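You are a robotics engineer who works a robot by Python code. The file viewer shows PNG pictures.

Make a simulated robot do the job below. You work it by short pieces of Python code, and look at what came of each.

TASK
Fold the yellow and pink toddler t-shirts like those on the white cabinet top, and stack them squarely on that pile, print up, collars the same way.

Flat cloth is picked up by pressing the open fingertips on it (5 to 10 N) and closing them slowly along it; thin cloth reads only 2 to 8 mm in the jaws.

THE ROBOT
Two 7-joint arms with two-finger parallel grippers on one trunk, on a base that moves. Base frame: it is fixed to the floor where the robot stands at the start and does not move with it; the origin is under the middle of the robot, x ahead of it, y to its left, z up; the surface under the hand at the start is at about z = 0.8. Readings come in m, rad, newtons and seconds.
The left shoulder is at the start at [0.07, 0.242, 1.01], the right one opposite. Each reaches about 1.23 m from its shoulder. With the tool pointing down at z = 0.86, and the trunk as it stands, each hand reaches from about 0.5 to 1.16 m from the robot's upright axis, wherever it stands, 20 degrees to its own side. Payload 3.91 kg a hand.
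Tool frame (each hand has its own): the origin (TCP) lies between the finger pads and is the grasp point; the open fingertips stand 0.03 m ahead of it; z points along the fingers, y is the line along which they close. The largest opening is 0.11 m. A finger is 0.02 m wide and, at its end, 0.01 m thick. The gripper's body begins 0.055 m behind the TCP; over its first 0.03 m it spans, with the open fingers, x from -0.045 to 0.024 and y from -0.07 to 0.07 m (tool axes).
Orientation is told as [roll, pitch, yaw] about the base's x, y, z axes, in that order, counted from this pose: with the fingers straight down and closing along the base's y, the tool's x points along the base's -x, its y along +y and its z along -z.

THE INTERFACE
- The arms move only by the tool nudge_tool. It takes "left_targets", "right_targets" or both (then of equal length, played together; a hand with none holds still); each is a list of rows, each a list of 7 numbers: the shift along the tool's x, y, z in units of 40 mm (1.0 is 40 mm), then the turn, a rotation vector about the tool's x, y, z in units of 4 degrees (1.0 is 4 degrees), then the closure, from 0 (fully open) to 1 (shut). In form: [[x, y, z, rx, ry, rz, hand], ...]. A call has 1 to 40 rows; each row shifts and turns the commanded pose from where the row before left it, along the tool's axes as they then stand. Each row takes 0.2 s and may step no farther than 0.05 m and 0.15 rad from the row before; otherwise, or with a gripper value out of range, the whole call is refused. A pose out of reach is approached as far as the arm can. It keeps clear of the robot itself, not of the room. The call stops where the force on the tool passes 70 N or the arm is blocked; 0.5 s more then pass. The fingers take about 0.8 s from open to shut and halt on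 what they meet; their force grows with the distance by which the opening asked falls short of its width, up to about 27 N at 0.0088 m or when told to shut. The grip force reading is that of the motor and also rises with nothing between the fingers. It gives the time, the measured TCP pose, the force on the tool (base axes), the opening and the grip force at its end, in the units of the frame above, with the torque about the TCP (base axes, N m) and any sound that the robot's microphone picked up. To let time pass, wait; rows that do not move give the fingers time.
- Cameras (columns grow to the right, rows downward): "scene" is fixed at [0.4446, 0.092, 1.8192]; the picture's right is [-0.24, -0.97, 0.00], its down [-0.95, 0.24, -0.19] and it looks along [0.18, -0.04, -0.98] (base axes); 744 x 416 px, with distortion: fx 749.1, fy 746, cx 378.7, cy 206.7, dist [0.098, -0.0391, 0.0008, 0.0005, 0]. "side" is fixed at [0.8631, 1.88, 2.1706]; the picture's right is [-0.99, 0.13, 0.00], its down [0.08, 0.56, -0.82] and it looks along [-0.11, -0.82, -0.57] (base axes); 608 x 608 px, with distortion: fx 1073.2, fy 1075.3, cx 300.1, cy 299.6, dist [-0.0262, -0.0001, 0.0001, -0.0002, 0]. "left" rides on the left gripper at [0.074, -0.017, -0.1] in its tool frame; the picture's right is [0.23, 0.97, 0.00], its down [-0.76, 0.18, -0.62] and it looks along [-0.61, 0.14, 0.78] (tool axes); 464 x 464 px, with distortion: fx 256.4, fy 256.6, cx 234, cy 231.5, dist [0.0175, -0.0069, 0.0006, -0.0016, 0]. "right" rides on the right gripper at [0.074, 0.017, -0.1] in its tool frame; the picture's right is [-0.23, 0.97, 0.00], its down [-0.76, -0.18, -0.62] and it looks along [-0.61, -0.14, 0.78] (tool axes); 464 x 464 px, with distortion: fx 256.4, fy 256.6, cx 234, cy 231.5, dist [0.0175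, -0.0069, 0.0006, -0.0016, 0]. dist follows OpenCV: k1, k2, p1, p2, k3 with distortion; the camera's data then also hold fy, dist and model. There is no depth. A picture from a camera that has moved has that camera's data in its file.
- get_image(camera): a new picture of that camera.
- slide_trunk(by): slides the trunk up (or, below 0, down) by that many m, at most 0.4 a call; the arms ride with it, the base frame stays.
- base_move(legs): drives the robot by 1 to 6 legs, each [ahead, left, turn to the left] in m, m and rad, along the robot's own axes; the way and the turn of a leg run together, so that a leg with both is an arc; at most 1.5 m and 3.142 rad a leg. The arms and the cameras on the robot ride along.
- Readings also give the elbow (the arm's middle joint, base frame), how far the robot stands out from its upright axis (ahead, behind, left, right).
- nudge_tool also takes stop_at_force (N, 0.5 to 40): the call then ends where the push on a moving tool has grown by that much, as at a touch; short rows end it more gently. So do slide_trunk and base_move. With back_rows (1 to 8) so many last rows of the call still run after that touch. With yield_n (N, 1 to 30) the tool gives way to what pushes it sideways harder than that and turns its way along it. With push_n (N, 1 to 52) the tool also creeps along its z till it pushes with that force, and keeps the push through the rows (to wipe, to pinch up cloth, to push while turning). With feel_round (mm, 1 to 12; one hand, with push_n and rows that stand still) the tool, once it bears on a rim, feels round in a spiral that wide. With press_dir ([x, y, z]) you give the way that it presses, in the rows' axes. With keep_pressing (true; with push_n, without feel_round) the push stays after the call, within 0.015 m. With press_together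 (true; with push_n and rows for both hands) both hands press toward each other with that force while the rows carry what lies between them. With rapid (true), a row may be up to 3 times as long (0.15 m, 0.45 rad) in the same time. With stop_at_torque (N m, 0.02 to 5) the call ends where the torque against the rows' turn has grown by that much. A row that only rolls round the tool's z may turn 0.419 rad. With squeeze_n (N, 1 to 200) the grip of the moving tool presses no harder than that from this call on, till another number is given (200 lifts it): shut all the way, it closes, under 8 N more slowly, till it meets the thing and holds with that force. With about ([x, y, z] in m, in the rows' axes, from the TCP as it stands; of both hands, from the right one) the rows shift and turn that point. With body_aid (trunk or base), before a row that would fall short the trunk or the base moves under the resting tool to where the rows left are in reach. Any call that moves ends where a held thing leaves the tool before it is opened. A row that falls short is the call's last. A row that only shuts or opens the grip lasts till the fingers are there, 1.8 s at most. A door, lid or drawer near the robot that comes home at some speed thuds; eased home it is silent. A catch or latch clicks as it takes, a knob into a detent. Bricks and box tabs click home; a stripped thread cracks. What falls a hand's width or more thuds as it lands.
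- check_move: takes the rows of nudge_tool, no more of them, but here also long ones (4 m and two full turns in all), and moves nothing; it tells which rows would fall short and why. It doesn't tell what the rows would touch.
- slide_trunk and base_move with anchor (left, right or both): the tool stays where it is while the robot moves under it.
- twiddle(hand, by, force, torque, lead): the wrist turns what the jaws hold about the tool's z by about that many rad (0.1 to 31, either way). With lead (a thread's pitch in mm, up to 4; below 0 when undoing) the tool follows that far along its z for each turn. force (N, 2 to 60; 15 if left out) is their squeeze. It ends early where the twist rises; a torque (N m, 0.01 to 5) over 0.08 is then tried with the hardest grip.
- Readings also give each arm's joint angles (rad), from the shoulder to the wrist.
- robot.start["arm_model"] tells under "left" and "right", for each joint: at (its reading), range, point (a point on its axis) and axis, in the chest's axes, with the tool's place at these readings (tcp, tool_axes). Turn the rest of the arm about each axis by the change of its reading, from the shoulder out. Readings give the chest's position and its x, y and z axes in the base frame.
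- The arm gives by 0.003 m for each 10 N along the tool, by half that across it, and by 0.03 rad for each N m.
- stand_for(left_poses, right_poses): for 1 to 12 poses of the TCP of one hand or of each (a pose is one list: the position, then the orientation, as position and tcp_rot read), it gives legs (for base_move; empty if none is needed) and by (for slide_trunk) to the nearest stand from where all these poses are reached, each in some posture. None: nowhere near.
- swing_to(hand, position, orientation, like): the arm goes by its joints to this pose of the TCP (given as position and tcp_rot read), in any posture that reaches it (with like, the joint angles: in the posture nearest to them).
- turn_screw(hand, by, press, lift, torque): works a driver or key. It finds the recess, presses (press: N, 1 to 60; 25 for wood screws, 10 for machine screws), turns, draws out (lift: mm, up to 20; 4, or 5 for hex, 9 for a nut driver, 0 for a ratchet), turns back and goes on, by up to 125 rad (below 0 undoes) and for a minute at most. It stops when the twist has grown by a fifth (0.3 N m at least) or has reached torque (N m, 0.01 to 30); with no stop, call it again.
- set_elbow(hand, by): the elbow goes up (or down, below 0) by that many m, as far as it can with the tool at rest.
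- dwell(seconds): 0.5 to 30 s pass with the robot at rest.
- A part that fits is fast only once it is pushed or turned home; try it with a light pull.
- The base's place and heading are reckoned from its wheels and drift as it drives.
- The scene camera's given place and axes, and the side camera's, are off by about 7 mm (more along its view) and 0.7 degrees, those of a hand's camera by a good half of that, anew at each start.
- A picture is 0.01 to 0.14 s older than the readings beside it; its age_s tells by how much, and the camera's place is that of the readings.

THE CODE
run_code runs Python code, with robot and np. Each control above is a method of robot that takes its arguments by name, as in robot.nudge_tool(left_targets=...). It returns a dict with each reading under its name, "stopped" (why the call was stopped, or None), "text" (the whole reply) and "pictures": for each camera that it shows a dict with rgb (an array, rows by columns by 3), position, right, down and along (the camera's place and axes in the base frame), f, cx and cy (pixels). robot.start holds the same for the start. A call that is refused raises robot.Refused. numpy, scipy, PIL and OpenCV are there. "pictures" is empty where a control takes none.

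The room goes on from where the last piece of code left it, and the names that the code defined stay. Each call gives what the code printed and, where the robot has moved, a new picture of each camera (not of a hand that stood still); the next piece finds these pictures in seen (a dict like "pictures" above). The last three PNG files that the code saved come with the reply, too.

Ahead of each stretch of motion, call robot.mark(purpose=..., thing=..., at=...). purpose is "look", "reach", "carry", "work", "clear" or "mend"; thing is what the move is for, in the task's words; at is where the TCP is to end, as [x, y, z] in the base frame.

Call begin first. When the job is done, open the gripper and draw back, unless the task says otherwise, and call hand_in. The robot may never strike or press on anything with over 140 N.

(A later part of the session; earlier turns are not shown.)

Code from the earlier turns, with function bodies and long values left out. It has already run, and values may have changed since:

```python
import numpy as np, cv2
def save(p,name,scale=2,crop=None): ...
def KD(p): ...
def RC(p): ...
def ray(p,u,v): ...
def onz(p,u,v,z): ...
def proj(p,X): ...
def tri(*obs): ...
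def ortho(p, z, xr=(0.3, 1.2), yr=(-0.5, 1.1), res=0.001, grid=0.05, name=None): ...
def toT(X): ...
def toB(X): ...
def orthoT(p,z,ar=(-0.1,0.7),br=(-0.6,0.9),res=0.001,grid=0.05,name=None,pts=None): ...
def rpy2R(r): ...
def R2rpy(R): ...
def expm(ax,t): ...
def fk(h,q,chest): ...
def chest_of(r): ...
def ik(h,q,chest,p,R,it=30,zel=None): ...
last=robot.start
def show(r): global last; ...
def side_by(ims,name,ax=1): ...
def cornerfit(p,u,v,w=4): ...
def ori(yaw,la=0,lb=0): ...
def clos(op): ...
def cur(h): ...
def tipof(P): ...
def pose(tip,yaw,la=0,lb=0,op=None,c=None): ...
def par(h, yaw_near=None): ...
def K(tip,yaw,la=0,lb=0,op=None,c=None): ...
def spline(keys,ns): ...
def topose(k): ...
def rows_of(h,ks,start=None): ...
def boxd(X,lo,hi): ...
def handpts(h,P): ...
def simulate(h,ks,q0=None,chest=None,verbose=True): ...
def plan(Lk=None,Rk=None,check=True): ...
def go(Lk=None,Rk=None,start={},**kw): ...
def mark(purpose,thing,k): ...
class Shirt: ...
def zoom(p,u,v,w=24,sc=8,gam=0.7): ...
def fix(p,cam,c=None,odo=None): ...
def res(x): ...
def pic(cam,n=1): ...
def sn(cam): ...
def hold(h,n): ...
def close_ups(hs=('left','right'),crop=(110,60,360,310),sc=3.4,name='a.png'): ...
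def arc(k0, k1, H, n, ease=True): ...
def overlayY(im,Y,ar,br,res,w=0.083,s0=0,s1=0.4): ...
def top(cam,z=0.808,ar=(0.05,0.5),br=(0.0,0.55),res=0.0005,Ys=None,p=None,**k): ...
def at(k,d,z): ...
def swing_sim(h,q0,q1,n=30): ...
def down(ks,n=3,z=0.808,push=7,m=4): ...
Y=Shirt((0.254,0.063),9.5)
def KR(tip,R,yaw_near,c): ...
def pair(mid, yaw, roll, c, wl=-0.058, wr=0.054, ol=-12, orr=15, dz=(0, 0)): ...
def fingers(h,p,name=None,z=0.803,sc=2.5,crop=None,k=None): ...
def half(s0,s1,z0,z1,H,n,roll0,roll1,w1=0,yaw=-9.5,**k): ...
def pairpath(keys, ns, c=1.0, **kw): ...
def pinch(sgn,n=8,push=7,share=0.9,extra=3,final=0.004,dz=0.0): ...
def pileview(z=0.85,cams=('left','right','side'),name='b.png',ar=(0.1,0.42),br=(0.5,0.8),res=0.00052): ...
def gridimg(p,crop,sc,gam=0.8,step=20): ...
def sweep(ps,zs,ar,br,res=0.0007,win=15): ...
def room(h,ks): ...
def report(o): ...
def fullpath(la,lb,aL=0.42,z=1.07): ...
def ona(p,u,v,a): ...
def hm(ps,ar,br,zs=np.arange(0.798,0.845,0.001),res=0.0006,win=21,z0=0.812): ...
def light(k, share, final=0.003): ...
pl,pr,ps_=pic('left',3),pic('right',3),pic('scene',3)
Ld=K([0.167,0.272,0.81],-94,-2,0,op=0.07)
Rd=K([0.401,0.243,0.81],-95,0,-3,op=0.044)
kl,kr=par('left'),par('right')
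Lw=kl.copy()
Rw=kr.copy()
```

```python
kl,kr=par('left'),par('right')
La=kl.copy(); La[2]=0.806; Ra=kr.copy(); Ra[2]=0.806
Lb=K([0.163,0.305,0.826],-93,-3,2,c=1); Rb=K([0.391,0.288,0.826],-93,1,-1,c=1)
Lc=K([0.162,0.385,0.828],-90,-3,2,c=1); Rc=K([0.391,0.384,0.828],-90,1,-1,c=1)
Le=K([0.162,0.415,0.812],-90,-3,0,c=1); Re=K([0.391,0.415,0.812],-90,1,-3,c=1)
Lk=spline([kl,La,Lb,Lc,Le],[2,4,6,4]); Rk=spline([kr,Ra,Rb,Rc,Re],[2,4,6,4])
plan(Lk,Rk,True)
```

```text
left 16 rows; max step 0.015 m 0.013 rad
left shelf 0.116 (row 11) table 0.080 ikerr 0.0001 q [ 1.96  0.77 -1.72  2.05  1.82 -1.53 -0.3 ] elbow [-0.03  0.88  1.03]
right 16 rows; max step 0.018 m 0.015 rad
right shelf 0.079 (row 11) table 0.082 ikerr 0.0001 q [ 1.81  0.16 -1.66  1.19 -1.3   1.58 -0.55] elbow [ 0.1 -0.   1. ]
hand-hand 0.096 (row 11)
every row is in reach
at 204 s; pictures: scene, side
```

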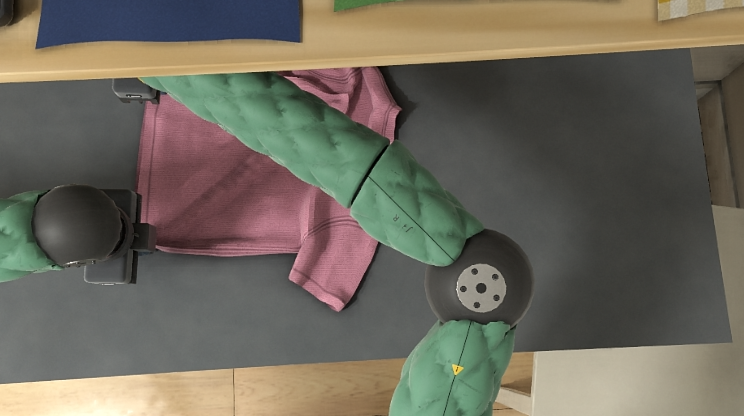

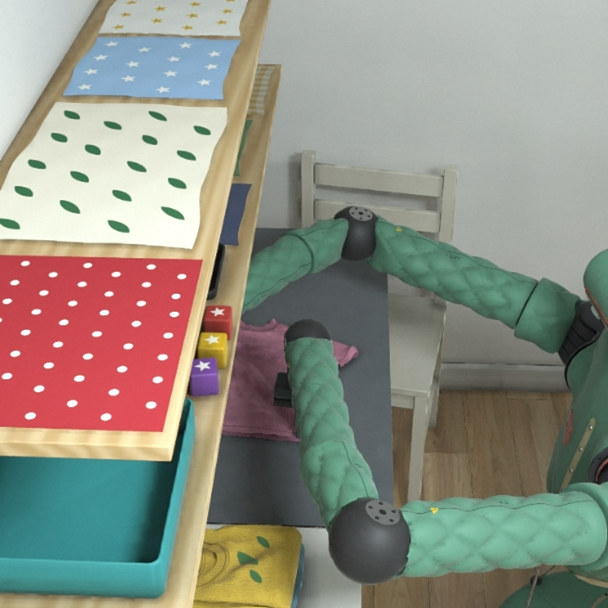

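```python
mark('mend','pink t-shirt',Re)
go(Lk,Rk)
ims=[top(c,0.808,(0.03,0.53),(0.0,0.48),0.0008) for c in('scene','side')]
side_by(ims,'b.png')
```

```text
t 208.1 stopped None
left T [0.1603 0.4143 0.8408] rpyT [  2.7  -0.1 -90.1] F [0.3, 0.1, 0.6] open 0.0029 gf 6.1 
    q [1.957, 0.764, -1.705, 2.068, 1.822, -1.543, -0.284] elb [-0.0327  0.8822  1.033 ]
right T [0.3922 0.4143 0.8399] rpyT [ -1.    3.  -90.6] F [-0.4, 0.3, 0.4] open 0.0041 gf 6.6 
    q [1.806, 0.173, -1.641, 1.216, -1.309, 1.581, -0.524] elb [ 0.0992 -0.0078  1.005 ]
  | left joints allow a turn about the tool's z of: [2.618, -3.665]
  | right joints allow a turn about the tool's z of: [3.665, -2.443]
left now [  0.1617   0.4142   0.8108 -90.1206  -2.6927   0.1203   1.    ] miss [-0.0003 -0.0008 -0.0012 -0.1206  0.3073  0.1203]
right now [  0.3917   0.4159   0.8099 -90.6136   0.9412  -2.9898   1.    ] miss [ 0.0007  0.0009 -0.0021 -0.6136 -0.0588  0.0102]
at 208 s; pictures: scene, right, left, side, b.png
```

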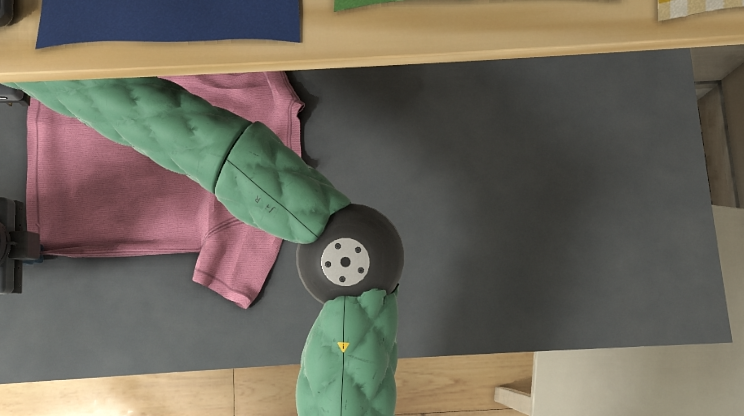

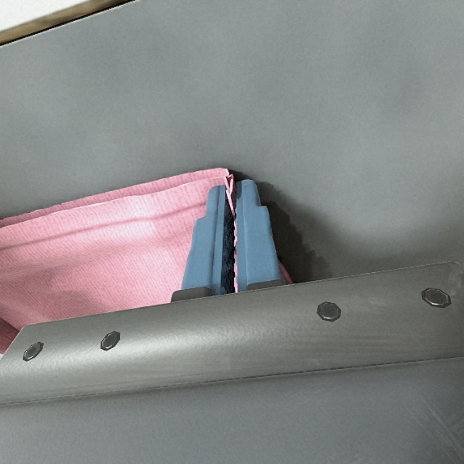

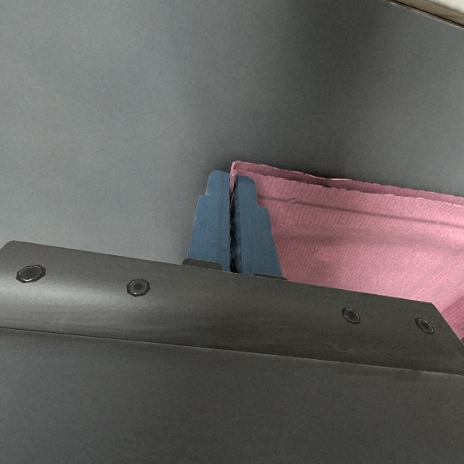

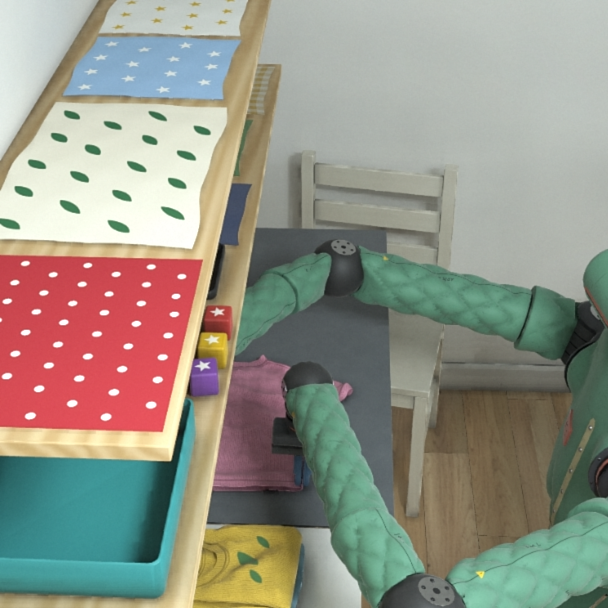

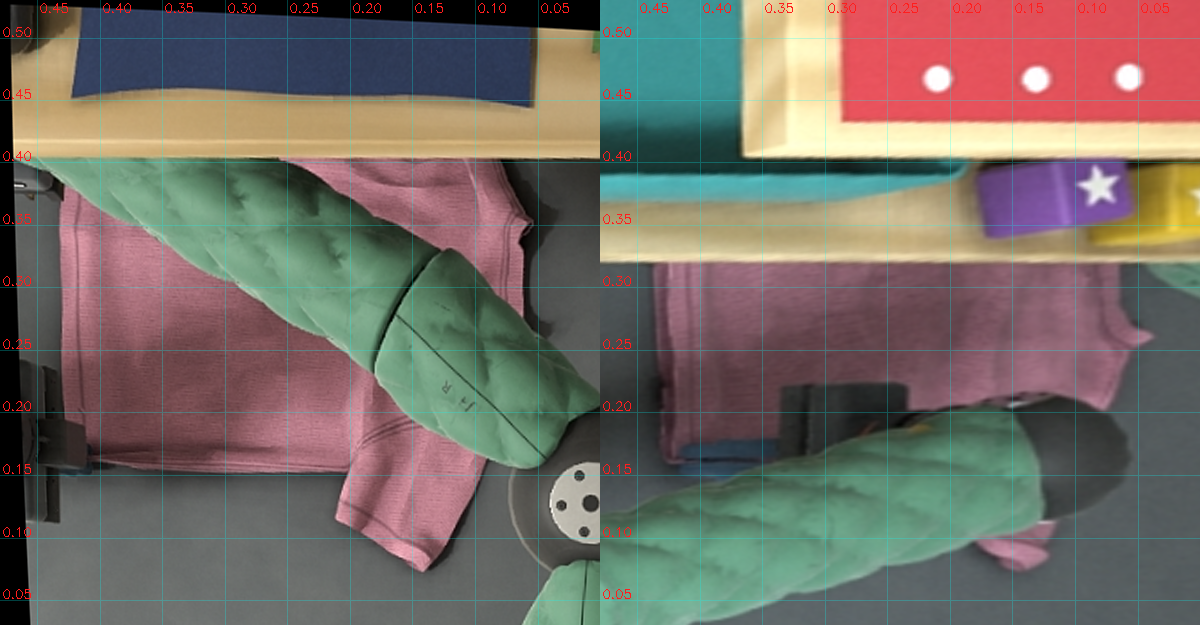

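```python
kr=par('right')
R1=K([0.398,0.416,0.812],-90,1,-3,op=0.02); R2=K([0.425,0.415,0.813],-90,0,-3,op=0.02); R3=K([0.447,0.41,0.824],-90,-2,-3,op=0.022)
R4=K([0.425,0.365,0.862],-94,-3,-4,op=0.03); R5=K([0.27,0.205,0.868],-108,-5,-4,op=0.04); R6=K([0.103,0.160,0.858],-120,-2,-2,op=0.04)
Rk=spline([kr,R1,R2,R3,R4,R5,R6],[3,2,2,3,6,6])
plan(hold('left',len(Rk)),Rk,False)
mark('clear','far hem corner of the pink t-shirt',R3)
go(None,Rk[:7])
mark('reach','near sleeve of the pink t-shirt',R6)
go(None,Rk[7:])
ims=[top(c,0.808,(0.03,0.53),(0.0,0.48),0.0008) for c in('scene','right')]
side_by(ims,'b.png')
```

```text
left 22 rows; max step 0.000 m 0.000 rad
left shelf 0.129 (row 0) table 0.087 ikerr 0.0000 q [ 1.95  0.76 -1.71  2.05  1.82 -1.54 -0.3 ] elbow [-0.03  0.88  1.03]
right 22 rows; max step 0.044 m 0.045 rad
right shelf 0.040 (row 15) table 0.088 ikerr 0.0000 q [ 2.    0.82 -1.64  2.15 -1.22  1.58  0.27] elbow [-0.06 -0.32  1.04]
hand-hand 0.099 (row 0)
t 210.1 stopped None
left T [0.1601 0.4142 0.8403] rpyT [  2.7  -0.1 -90.1] F [-0.2, 0.2, 0.6] open 0.0029 gf 6.5 
    q [1.967, 0.763, -1.719, 2.068, 1.826, -1.534, -0.286] elb [-0.0337  0.882   1.037 ]
right T [0.4464 0.4083 0.8536] rpyT [  1.9   2.9 -89.6] F [0.4, 0.4, 0.3] open 0.023 gf 0.2 
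    q [1.817, 0.119, -1.66, 1.052, -1.332, 1.573, -0.654] elb [0.1008 0.021  1.01  ]
  | right joints allow a turn about the tool's z of: [4.014, -2.269]
right now [  0.4474   0.4099   0.8237 -89.5985  -1.8686  -2.9358   0.8   ] miss [ 0.0004 -0.0001 -0.0003  0.4015  0.1314  0.0642]
t 213.6 stopped None
left T [0.1597 0.4132 0.8409] rpyT [  2.7  -0.1 -90.1] F [-0.3, 0.2, 0.4] open 0.0029 gf 6.0 
    q [1.965, 0.764, -1.719, 2.066, 1.827, -1.532, -0.29] elb [-0.0339  0.883   1.036 ]
right T [0.1002 0.1581 0.886 ] rpyT [   1.1    3.2 -120. ] F [-0.4, 0.3, 0.7] open 0.0401 gf 0.0 
    q [2.014, 0.829, -1.648, 2.166, -1.225, 1.562, 0.279] elb [-0.0713 -0.3238  1.047 ]
  | right joints allow a turn about the tool's z of: [2.793, -3.316]
right now [   0.1015    0.1592    0.8561 -120.0622   -2.5486   -2.2324    0.6364] miss [-0.0015 -0.0008 -0.0019 -0.0622 -0.5486 -0.2324]
at 214 s; pictures: scene, right, side, b.png
```

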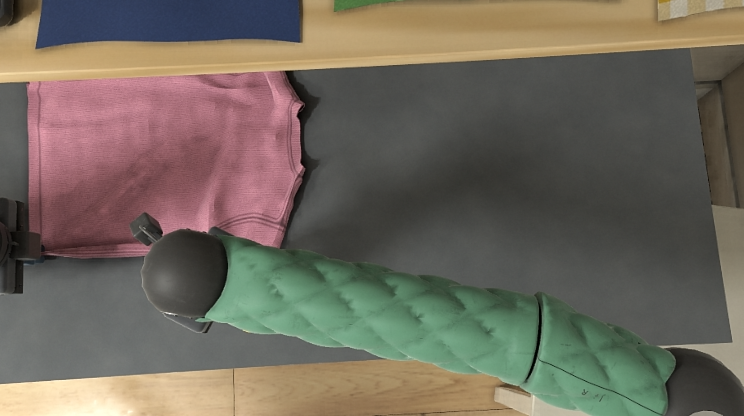

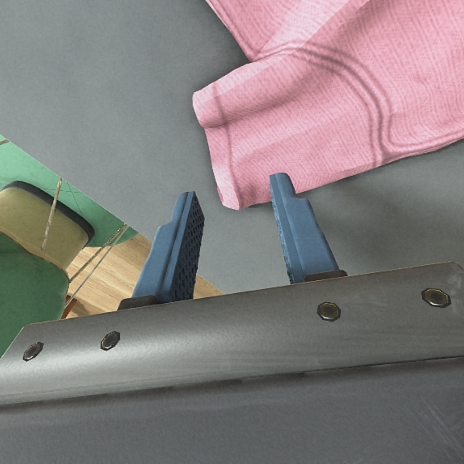

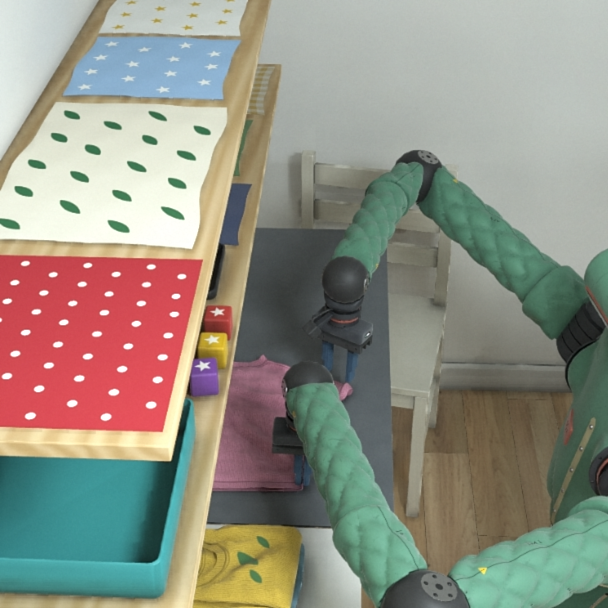

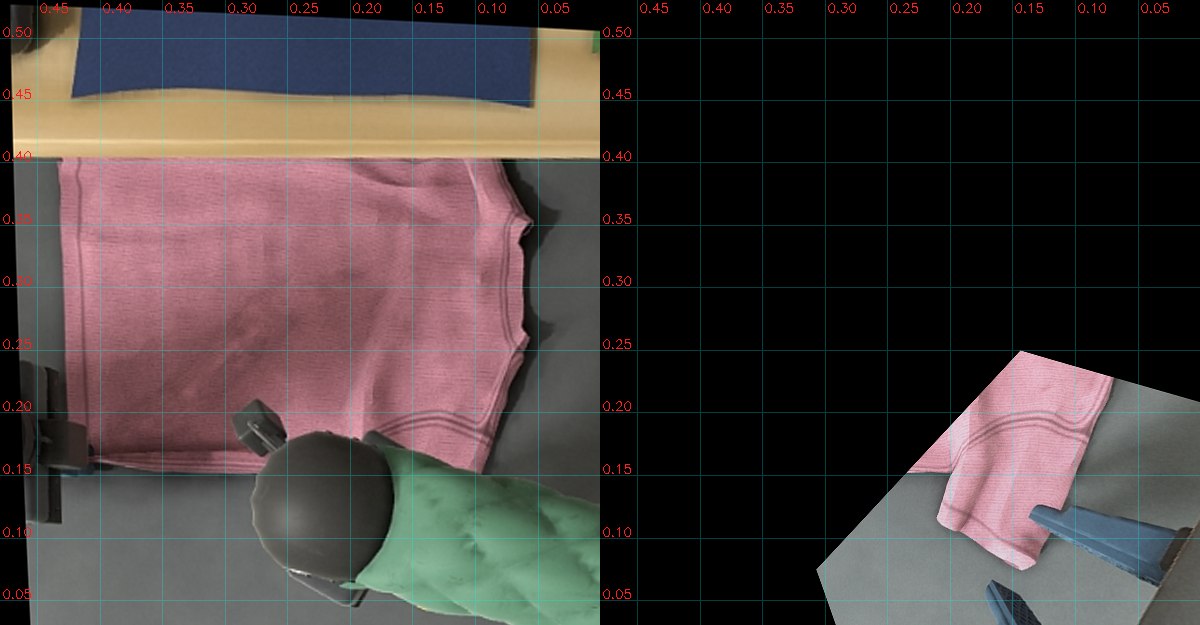

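```python
YEL=Y
Y=Shirt((0.303,0.057),-3.2); print(Y(0.373,0,0),Y(0,0.1,0),Y.inv(par('left')[:3]))
pr=pic('right',2)
Rd=K([0.1035,0.160,0.81],-119,0,0,op=0.04)
fingers('right',pr,'c.png',sc=3,crop=(110,40,360,290),k=np.r_[Rd[:2],0.806,Rd[3:]])
mark('reach','near sleeve of the pink t-shirt',Rd)
down({'right':Rd},n=4,z=0.806,push=7,m=4)
pinch({'right':1},n=8,push=7,final=0.005)
close_ups(crop=(80,20,400,300),sc=2.7,name='b.png')
print(Y.inv(par('right')[:3]))
```

```text
[0.2822 0.4294 0.    ] [0.4028 0.0626 0.    ] [ 0.3635 -0.1218]
t 214.9 stopped None
left T [0.1597 0.4132 0.8407] rpyT [  2.7  -0.1 -90.2] F [0.0, 0.3, 0.5] open 0.0029 gf 6.1 
    q [1.965, 0.764, -1.719, 2.066, 1.827, -1.532, -0.29] elb [-0.0337  0.882   1.036 ]
right T [0.1034 0.1603 0.8358] rpyT [  -0.1   -0.2 -119.1] F [0.5, 0.6, 0.0] open 0.0401 gf 0.0 
    q [1.965, 0.81, -1.7, 2.171, -1.264, 1.552, 0.271] elb [-0.0564 -0.3169  1.03  ]
  | right joints allow a turn about the tool's z of: [2.793, -3.316]
right now [   0.1033    0.1602    0.8058 -119.0579    0.2115    0.1447    0.6364] miss [-0.0002  0.0002 -0.0002 -0.0579  0.2115  0.1447]
t 215.8 stopped None
left T [0.1594 0.4133 0.841 ] rpyT [  2.8  -0.1 -90.1] F [-0.1, 0.0, 0.5] open 0.0029 gf 5.9 
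    q [1.965, 0.764, -1.719, 2.066, 1.826, -1.532, -0.29] elb [-0.0339  0.883   1.036 ]
right T [0.1032 0.1603 0.8322] rpyT [   0.1   -0.1 -119.1] F [0.6, 0.4, 5.8] open 0.0401 gf 0.3 
    q [1.962, 0.81, -1.702, 2.175, -1.274, 1.546, 0.274] elb [-0.0564 -0.3169  1.028 ]
  | right joints allow a turn about the tool's z of: [2.793, -3.316]
right now [   0.1033    0.1602    0.8022 -119.0575   -0.0445    0.1558    0.6364] miss [-0.0001 -0.     -0.0036  0.0003 -0.256   0.0111]
t 223.2 stopped None
left T [0.1597 0.4133 0.8408] rpyT [  2.7  -0.1 -90.2] F [0.1, 0.2, 0.5] open 0.0029 gf 6.2 
    q [1.965, 0.764, -1.719, 2.065, 1.827, -1.532, -0.29] elb [-0.0337  0.882   1.036 ]
right T [0.1173 0.1529 0.8324] rpyT [  -0.2   -0.1 -119.1] F [0.1, 0.5, 5.0] open 0.0048 gf 7.4 
    q [1.95, 0.817, -1.698, 2.145, -1.278, 1.557, 0.243] elb [-0.057 -0.319  1.023]
  | right joints allow a turn about the tool's z of: [2.793, -3.316]
right [   0.1172    0.1529    0.8024 -119.1151    0.2059    0.0165    1.    ]
[ 0.1062 -0.1801]
at 223 s; pictures: scene, right, side, c.png, b.png
```

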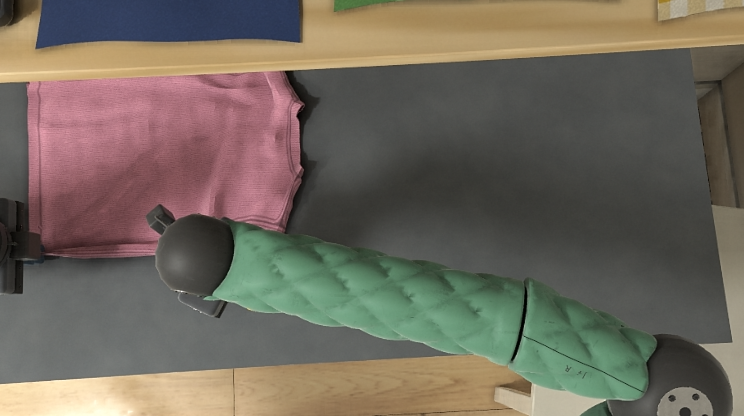

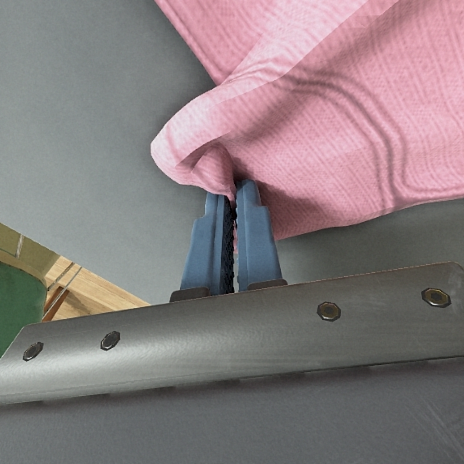

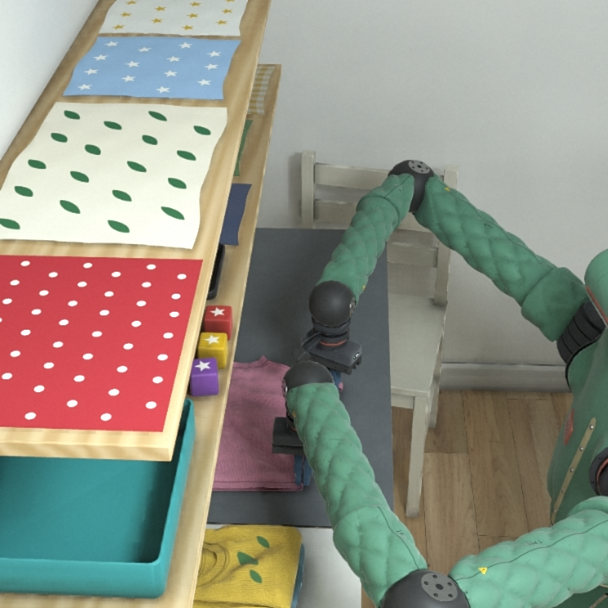

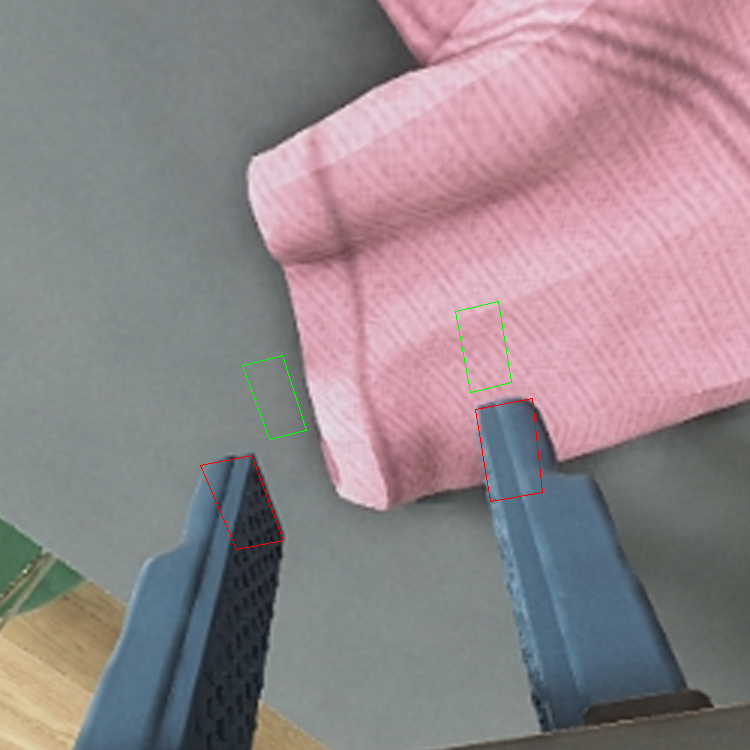

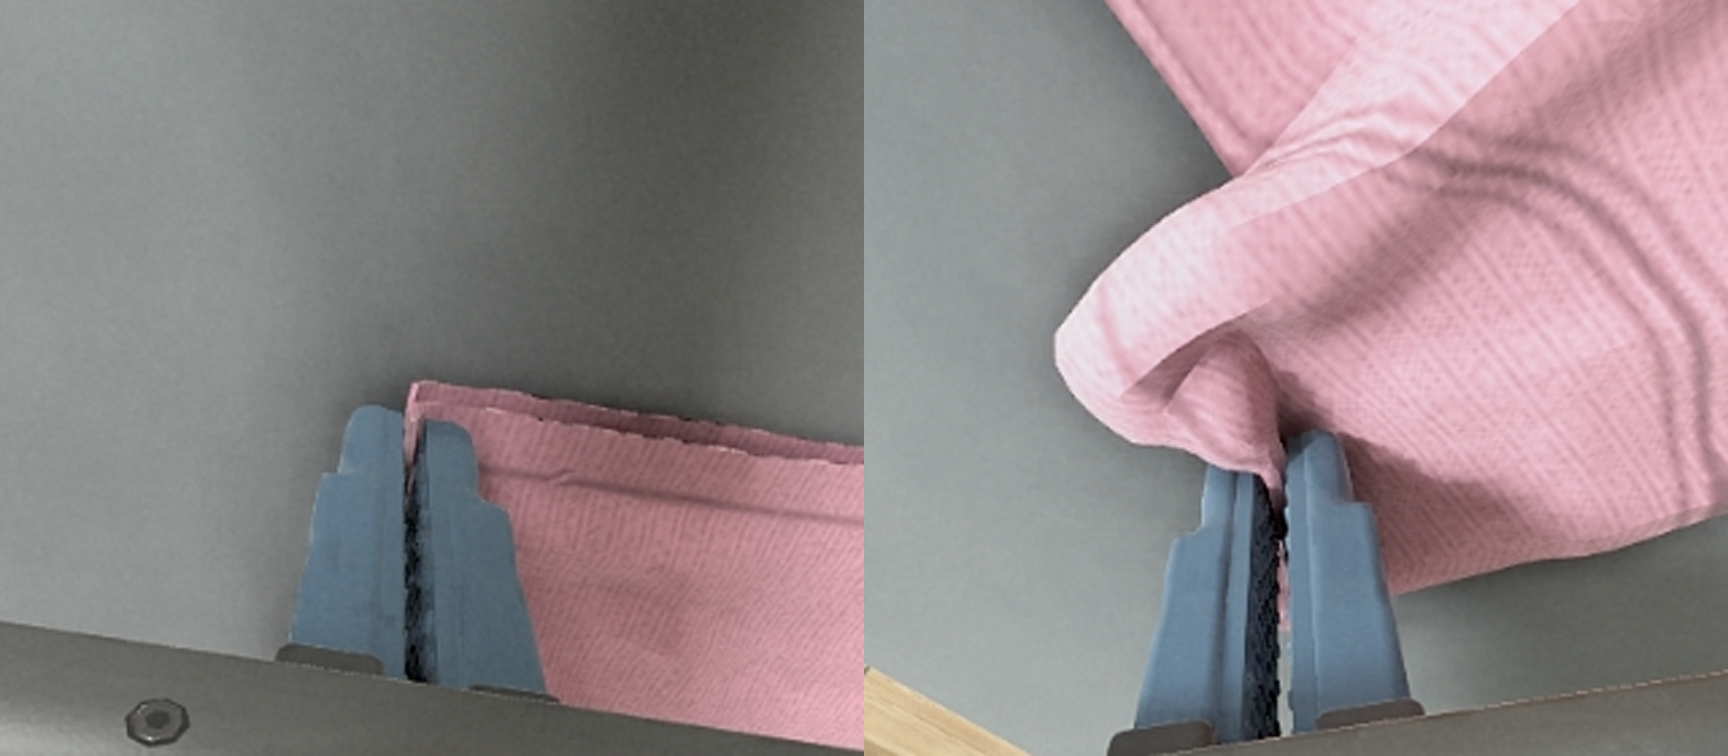

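```python
print(last['text'])
kl,kr=par('left'),par('right')
sl,wl=Y.inv(kl[:3]); sr,wr=Y.inv(kr[:3])
Le=K(Y(sl,-(2*0.0865+wl),0.819),-84,32,0,c=1); Re=K(Y(sr,-(2*0.0865+wr),0.824),-56,28,-8,c=1)
print(Le,Re)
LA=arc(kl,Le,0.018,16); RA=arc(kr,Re,0.066,16)
plan(LA,RA)
```

```text
clock: 223.2
left_position: [0.6704, 0.5046, 0.8408]
left_tcp_rot: [0.047, -0.002, -1.761]
left_force: [0.1, 0.2, 0.5]
left_mean force: [-0.08, 0.14, 0.49]
left_torque: [-0.03, 0.0, -0.01]
left_opening: 0.0029
left_grip_force: 6.2
left_joint angles: [1.965, 0.764, -1.719, 2.065, 1.827, -1.532, -0.29]
left_elbow: [0.567, 1.001, 1.036]
right_position: [0.5806, 0.2566, 0.8324]
right_tcp_rot: [-0.003, -0.002, -2.265]
right_force: [0.1, 0.5, 5.0]
right_mean force: [0.12, 0.37, 6.99]
right_torque: [-0.04, 0.02, 0.0]
right_opening: 0.0048
right_grip_force: 7.4
right_joint angles: [1.95, 0.817, -1.698, 2.145, -1.278, 1.557, 0.243]
right_elbow: [0.322, -0.175, 1.023]
right joints allow a turn about the tool's z of: [2.793, -3.316]
trunk travel left (down, up): [-0.326, 0.614]
robot x, y, heading: [0.0079, 0.5111, -0.186]
stands out: [0.71, 0.27, 0.67, 0.7]
chest position: [0.0139, 0.5075, 0.8801]
chest axes: [[0.9816, -0.191, -0.0085], [0.191, 0.9816, 0.0], [0.0084, -0.0017, 1.0]]
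[  0.2316   0.4171   0.819  -84.      32.       0.       1.    ] [  0.3042   0.1634   0.824  -56.      28.      -8.       1.    ]
left 16 rows; max step 0.010 m 0.048 rad
left shelf 0.081 (row 7) table 0.059 ikerr 0.0001 q [ 1.86  0.6  -1.75  1.57  2.28 -1.86 -0.44] elbow [0.03 0.8  1.01]
right 16 rows; max step 0.024 m 0.094 rad
right shelf 0.035 (row 7) table 0.062 ikerr 0.0000 q [ 1.71  0.56 -1.53  1.39 -1.    1.9  -1.22] elbow [ 0.05 -0.21  0.95]
hand-hand 0.118 (row 8)
every row is in reach
at 223 s; pictures: scene, side
```

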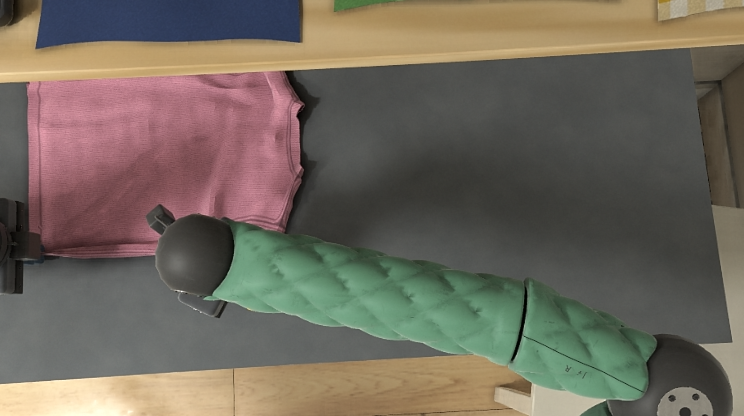

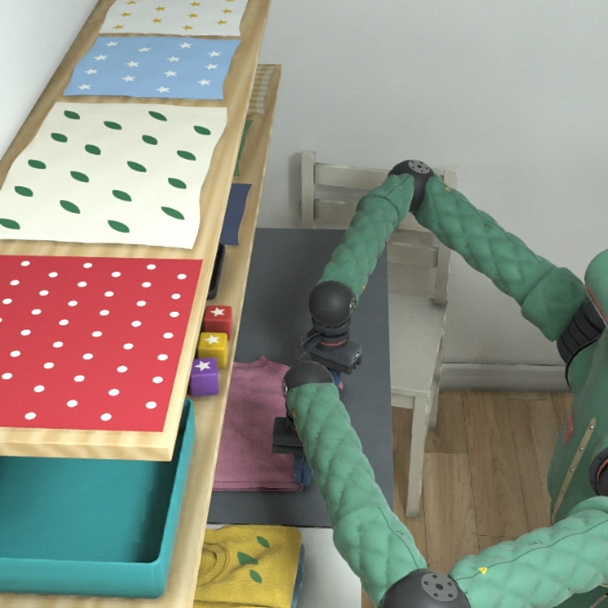

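```python
mark('work','near side of the pink t-shirt',Re)
go(LA,RA)
side_by([top(c,0.812,(0.12,0.46),(0.02,0.48),0.00075,Y,s1=0.373) for c in('scene','side')],'b.png')
close_ups(crop=(60,0,410,310),sc=2.4)
```

```text
t 227.5 stopped None
left T [0.2475 0.4187 0.8445] rpyT [-31.6   3.5 -84.7] F [-0.3, 0.0, 0.4] open 0.0029 gf 5.7 
    q [1.866, 0.606, -1.742, 1.597, 2.274, -1.862, -0.417] elb [0.0274 0.8111 1.01  ]
right T [0.3189 0.1592 0.847 ] rpyT [-19.9  21.9 -59.9] F [0.9, 0.4, 0.1] open 0.0046 gf 6.2 
    q [1.758, 0.572, -1.593, 1.417, -0.956, 1.869, -1.225] elb [ 0.04   -0.2123  0.968 ]
  | left joints allow a turn about the tool's z of: [2.618, -3.84]
  | right joints allow a turn about the tool's z of: [4.712, -1.745]
left now [  0.2317   0.4188   0.819  -83.7473  31.7991  -0.2168   1.    ] miss [ 0.0001  0.0017  0.      0.2527 -0.2009 -0.2168]
right now [  0.3048   0.1632   0.8208 -56.0466  28.1318  -7.9593   1.    ] miss [ 0.0007 -0.0002 -0.0032 -0.0466  0.1318  0.0407]
at 228 s; pictures: scene, right, left, side, b.png, a.png
```

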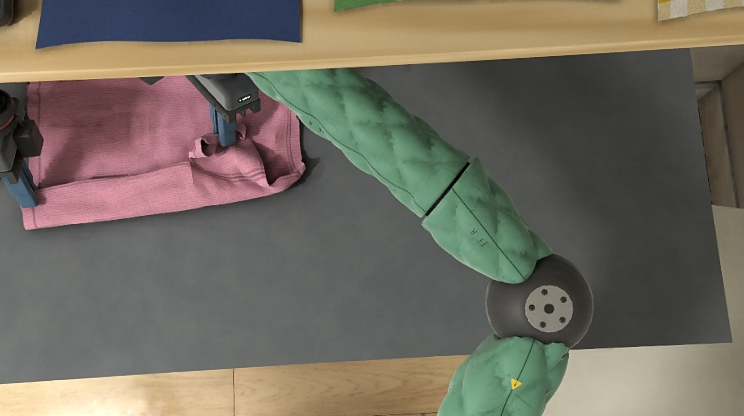

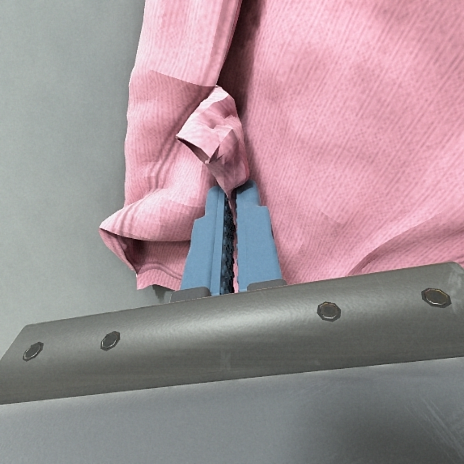

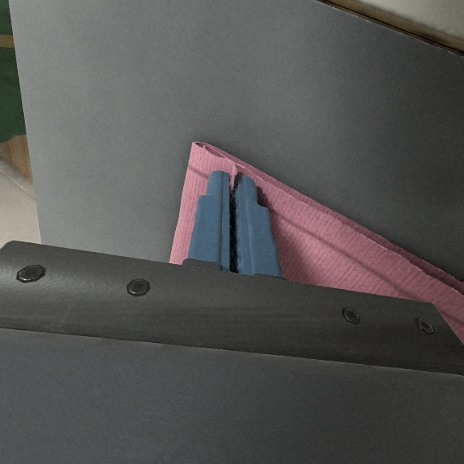

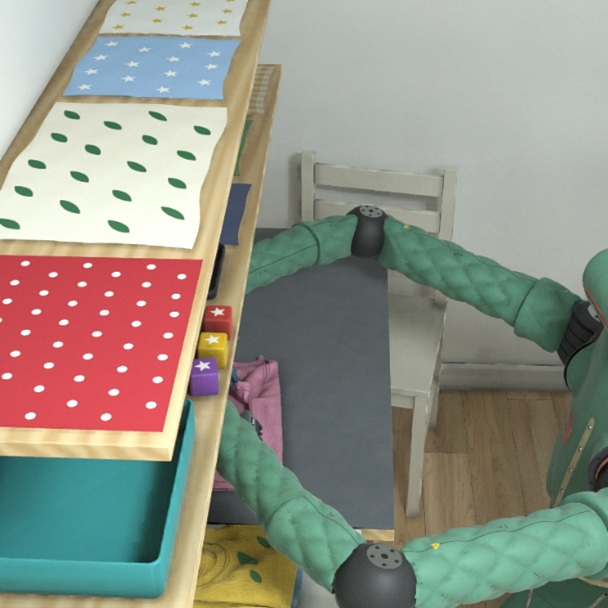

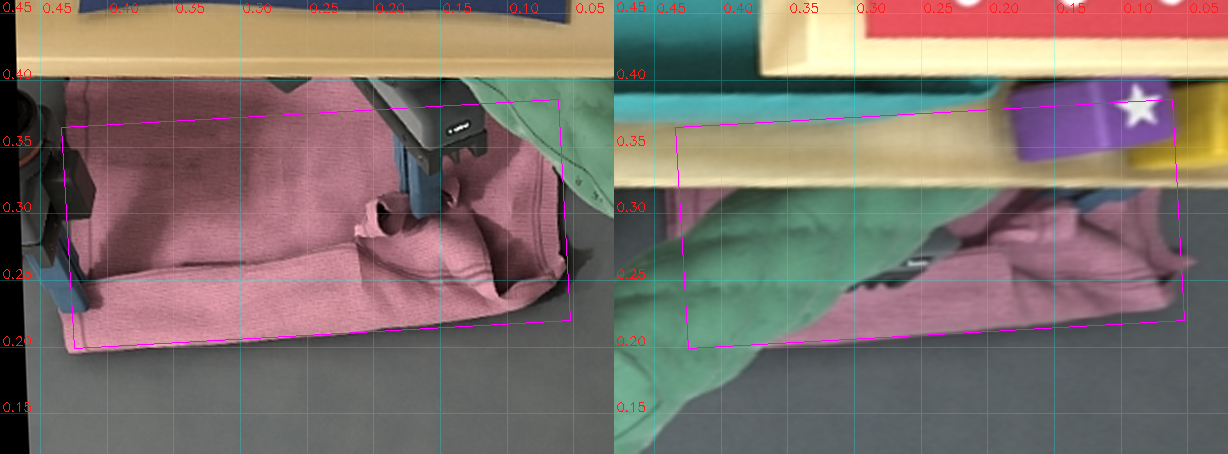

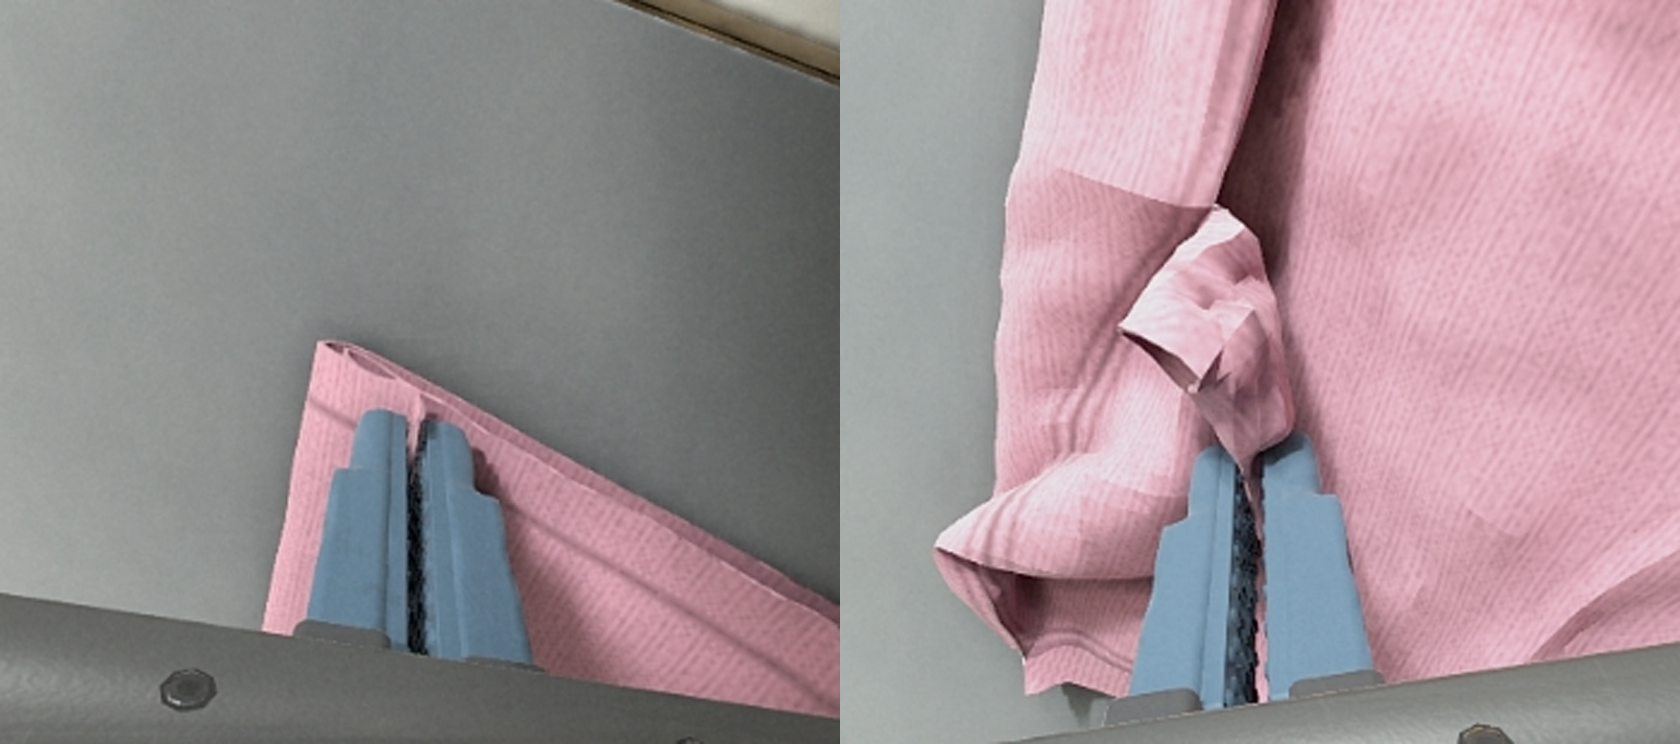

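```python
kl,kr=par('left'),par('right')
dl=np.array([1,0.056,0]); dr=np.array([0.90,0.43,0])
L1=K(at(kl,dl*0.008,0.819),-84,28,0,op=0.02); R1=K(at(kr,dr*0.010,0.823),-56,25,-7,op=0.02)
L2=K(at(kl,dl*0.035,0.819),-85,14,0,op=0.02); R2=K(at(kr,dr*0.038,0.823),-56,12,-5,op=0.02)
L3=K(at(kl,dl*0.062,0.823),-86,4,0,op=0.022); R3=K(at(kr,dr*0.068,0.826),-56,3,-3,op=0.022)
L4=K(at(kl,dl*0.11,0.853),-87,0,2,op=0.034); R4=K([0.42,0.195,0.858],-55,-2,-3,op=0.034)
L5=K(Y(0.362,0.128,0.858),-87,0,3,op=0.04); R5=K(Y(0.108,0.185,0.862),-55,-3,-3,op=0.04)
ns=[3,2,2,3,4]
Lk=spline([kl,L1,L2,L3,L4,L5],ns); Rk=spline([kr,R1,R2,R3,R4,R5],ns)
plan(Lk,Rk,False)
mark('work','near side of the pink t-shirt',R3)
go(Lk[:7],Rk[:7])
mark('reach','far side of the pink t-shirt',R5)
go(Lk[7:],Rk[7:])
pl,pr,ps_=pic('left',3),pic('right',3),pic('scene',3)
side_by([top(c,0.81,(0.16,0.56),(0.02,0.48),0.0008,Y,p=p,s1=0.373) for c,p in(('scene',ps_),('left',pl),('right',pr))],'b.png')
```

```text
left 14 rows; max step 0.020 m 0.138 rad
left shelf 0.049 (row 13) table 0.060 ikerr 0.0001 q [ 1.89  0.53 -1.71  1.35  1.87 -1.61 -0.7 ] elbow [0.04 0.77 1.03]
right 14 rows; max step 0.023 m 0.130 rad
right shelf 0.046 (row 13) table 0.061 ikerr 0.0001 q [ 1.83  0.4  -1.63  1.12 -1.37  1.64 -1.47] elbow [ 0.07 -0.13  1.01]
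hand-hand 0.097 (row 6)
t 229.5 stopped None
left T [0.2962 0.4227 0.8526] rpyT [ -4.    0.1 -85.8] F [-0.1, 0.0, 0.4] open 0.023 gf 0.1 
    q [1.922, 0.646, -1.733, 1.684, 1.904, -1.62, -0.473] elb [0.0084 0.8309 1.031 ]
right T [0.3677 0.1911 0.8559] rpyT [ -1.    4.1 -55.9] F [0.5, 0.4, 0.3] open 0.0206 gf 0.1 
    q [1.82, 0.538, -1.62, 1.473, -1.3, 1.656, -1.227] elb [ 0.0429 -0.1954  0.999 ]
  | left joints allow a turn about the tool's z of: [2.443, -3.84]
  | right joints allow a turn about the tool's z of: [4.538, -1.745]
left now [  0.2941   0.4226   0.8227 -85.8221   4.0084   0.1778   0.8   ] miss [ 0.0004  0.0003 -0.0003  0.1779  0.0084  0.1778]
right now [  0.3661   0.1926   0.826  -55.8253   3.1218  -2.867    0.8   ] miss [ 0.      0.0001 -0.      0.1747  0.1218  0.133 ]
t 231.5 stopped None
left T [0.4099 0.4266 0.8885] rpyT [ -0.1  -2.9 -87.1] F [-0.3, 0.3, 0.6] open 0.041 gf 0.1 
    q [1.902, 0.539, -1.703, 1.375, 1.866, -1.618, -0.684] elb [0.0373 0.7804 1.033 ]
right T [0.4794 0.1739 0.8922] rpyT [  4.3   0.9 -55.1] F [0.3, 0.3, -0.2] open 0.0406 gf 0.1 
    q [1.838, 0.421, -1.628, 1.15, -1.37, 1.632, -1.45] elb [ 0.0647 -0.1384  1.013 ]
  | left joints allow a turn about the tool's z of: [2.269, -4.014]
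  | right joints allow a turn about the tool's z of: [4.538, -1.396]
left now [  0.4099   0.425    0.8585 -87.1468  -0.0311   2.9242   0.6364] miss [-0.0007 -0.0005  0.0005 -0.1468 -0.0311 -0.0758]
right now [  0.481    0.1756   0.8623 -55.0927  -2.9986  -3.2114   0.6364] miss [-0.0007  0.0004  0.0003 -0.0927  0.0014 -0.2114]
at 232 s; pictures: scene, right, left, side, b.png
```

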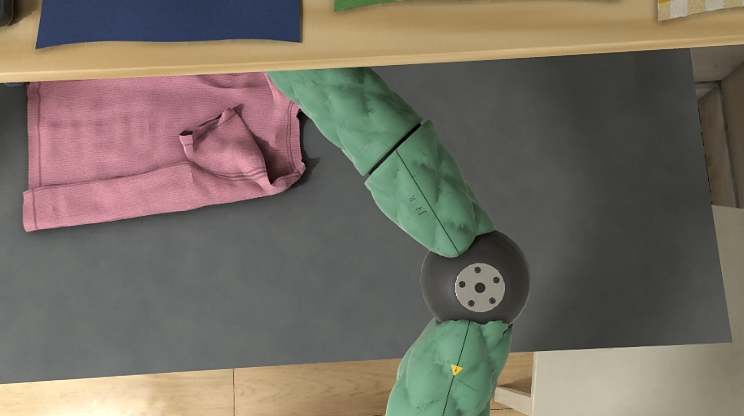

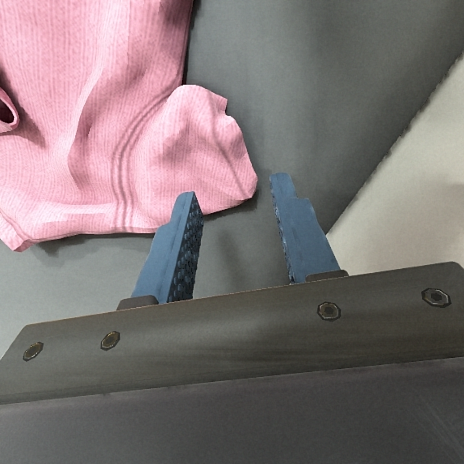

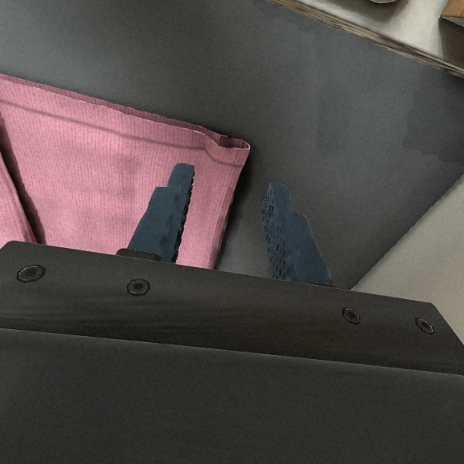

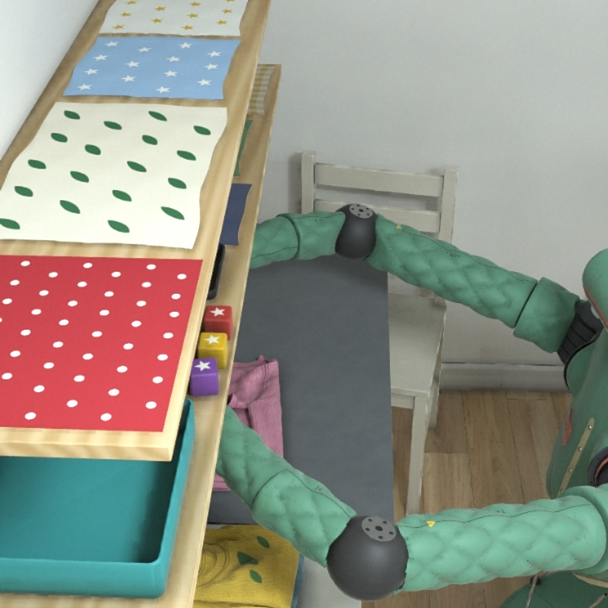

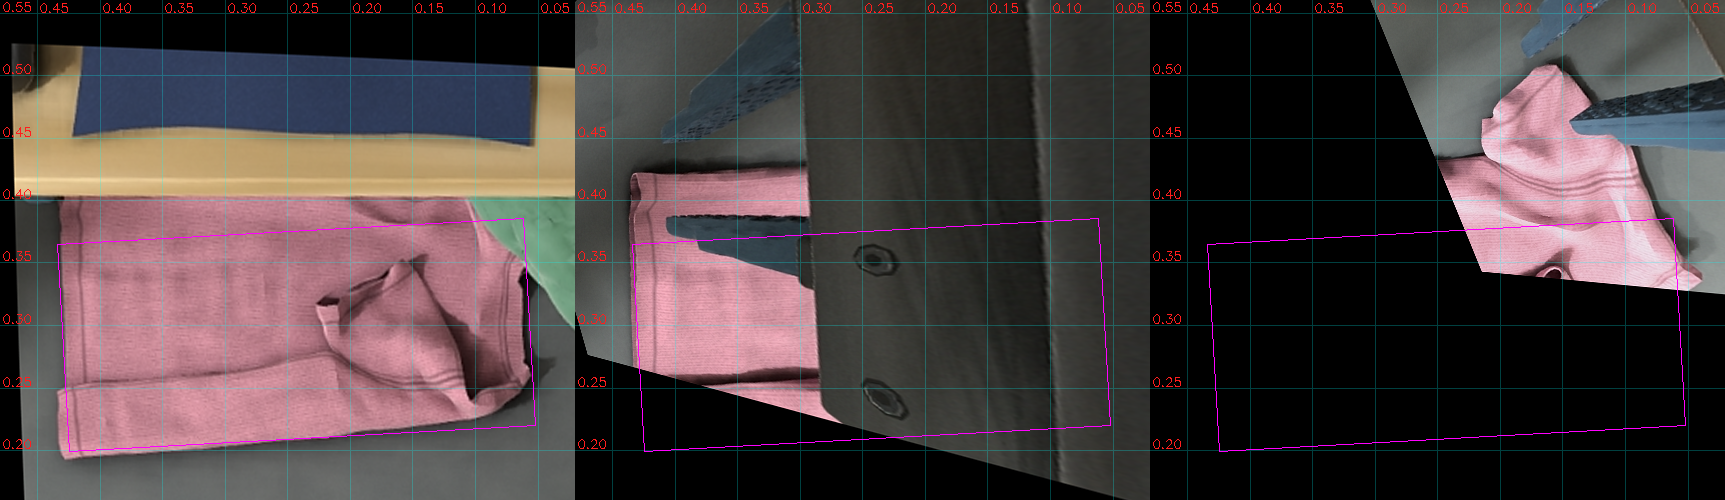

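```python
Ld=K([0.405,0.419,0.81],-87,0,2,op=0.04); Rd=K([0.477,0.174,0.81],-50,0,-2,op=0.044)
side_by([fingers('left',pl,sc=3.2,crop=(110,50,360,300),k=np.r_[Ld[:2],0.806,Ld[3:]]),fingers('right',pr,sc=3.2,crop=(80,50,330,300),k=np.r_[Rd[:2],0.808,Rd[3:]])],'c.png')
side_by([gridimg(ps_,(160,70,320,220),5.5)],'a.png')
side_by([top('right',0.812,(0.38,0.54),(0.07,0.27),0.0003,p=pr)],'b.png')
```

```text
at 232 s; pictures: c.png, a.png, b.png
```

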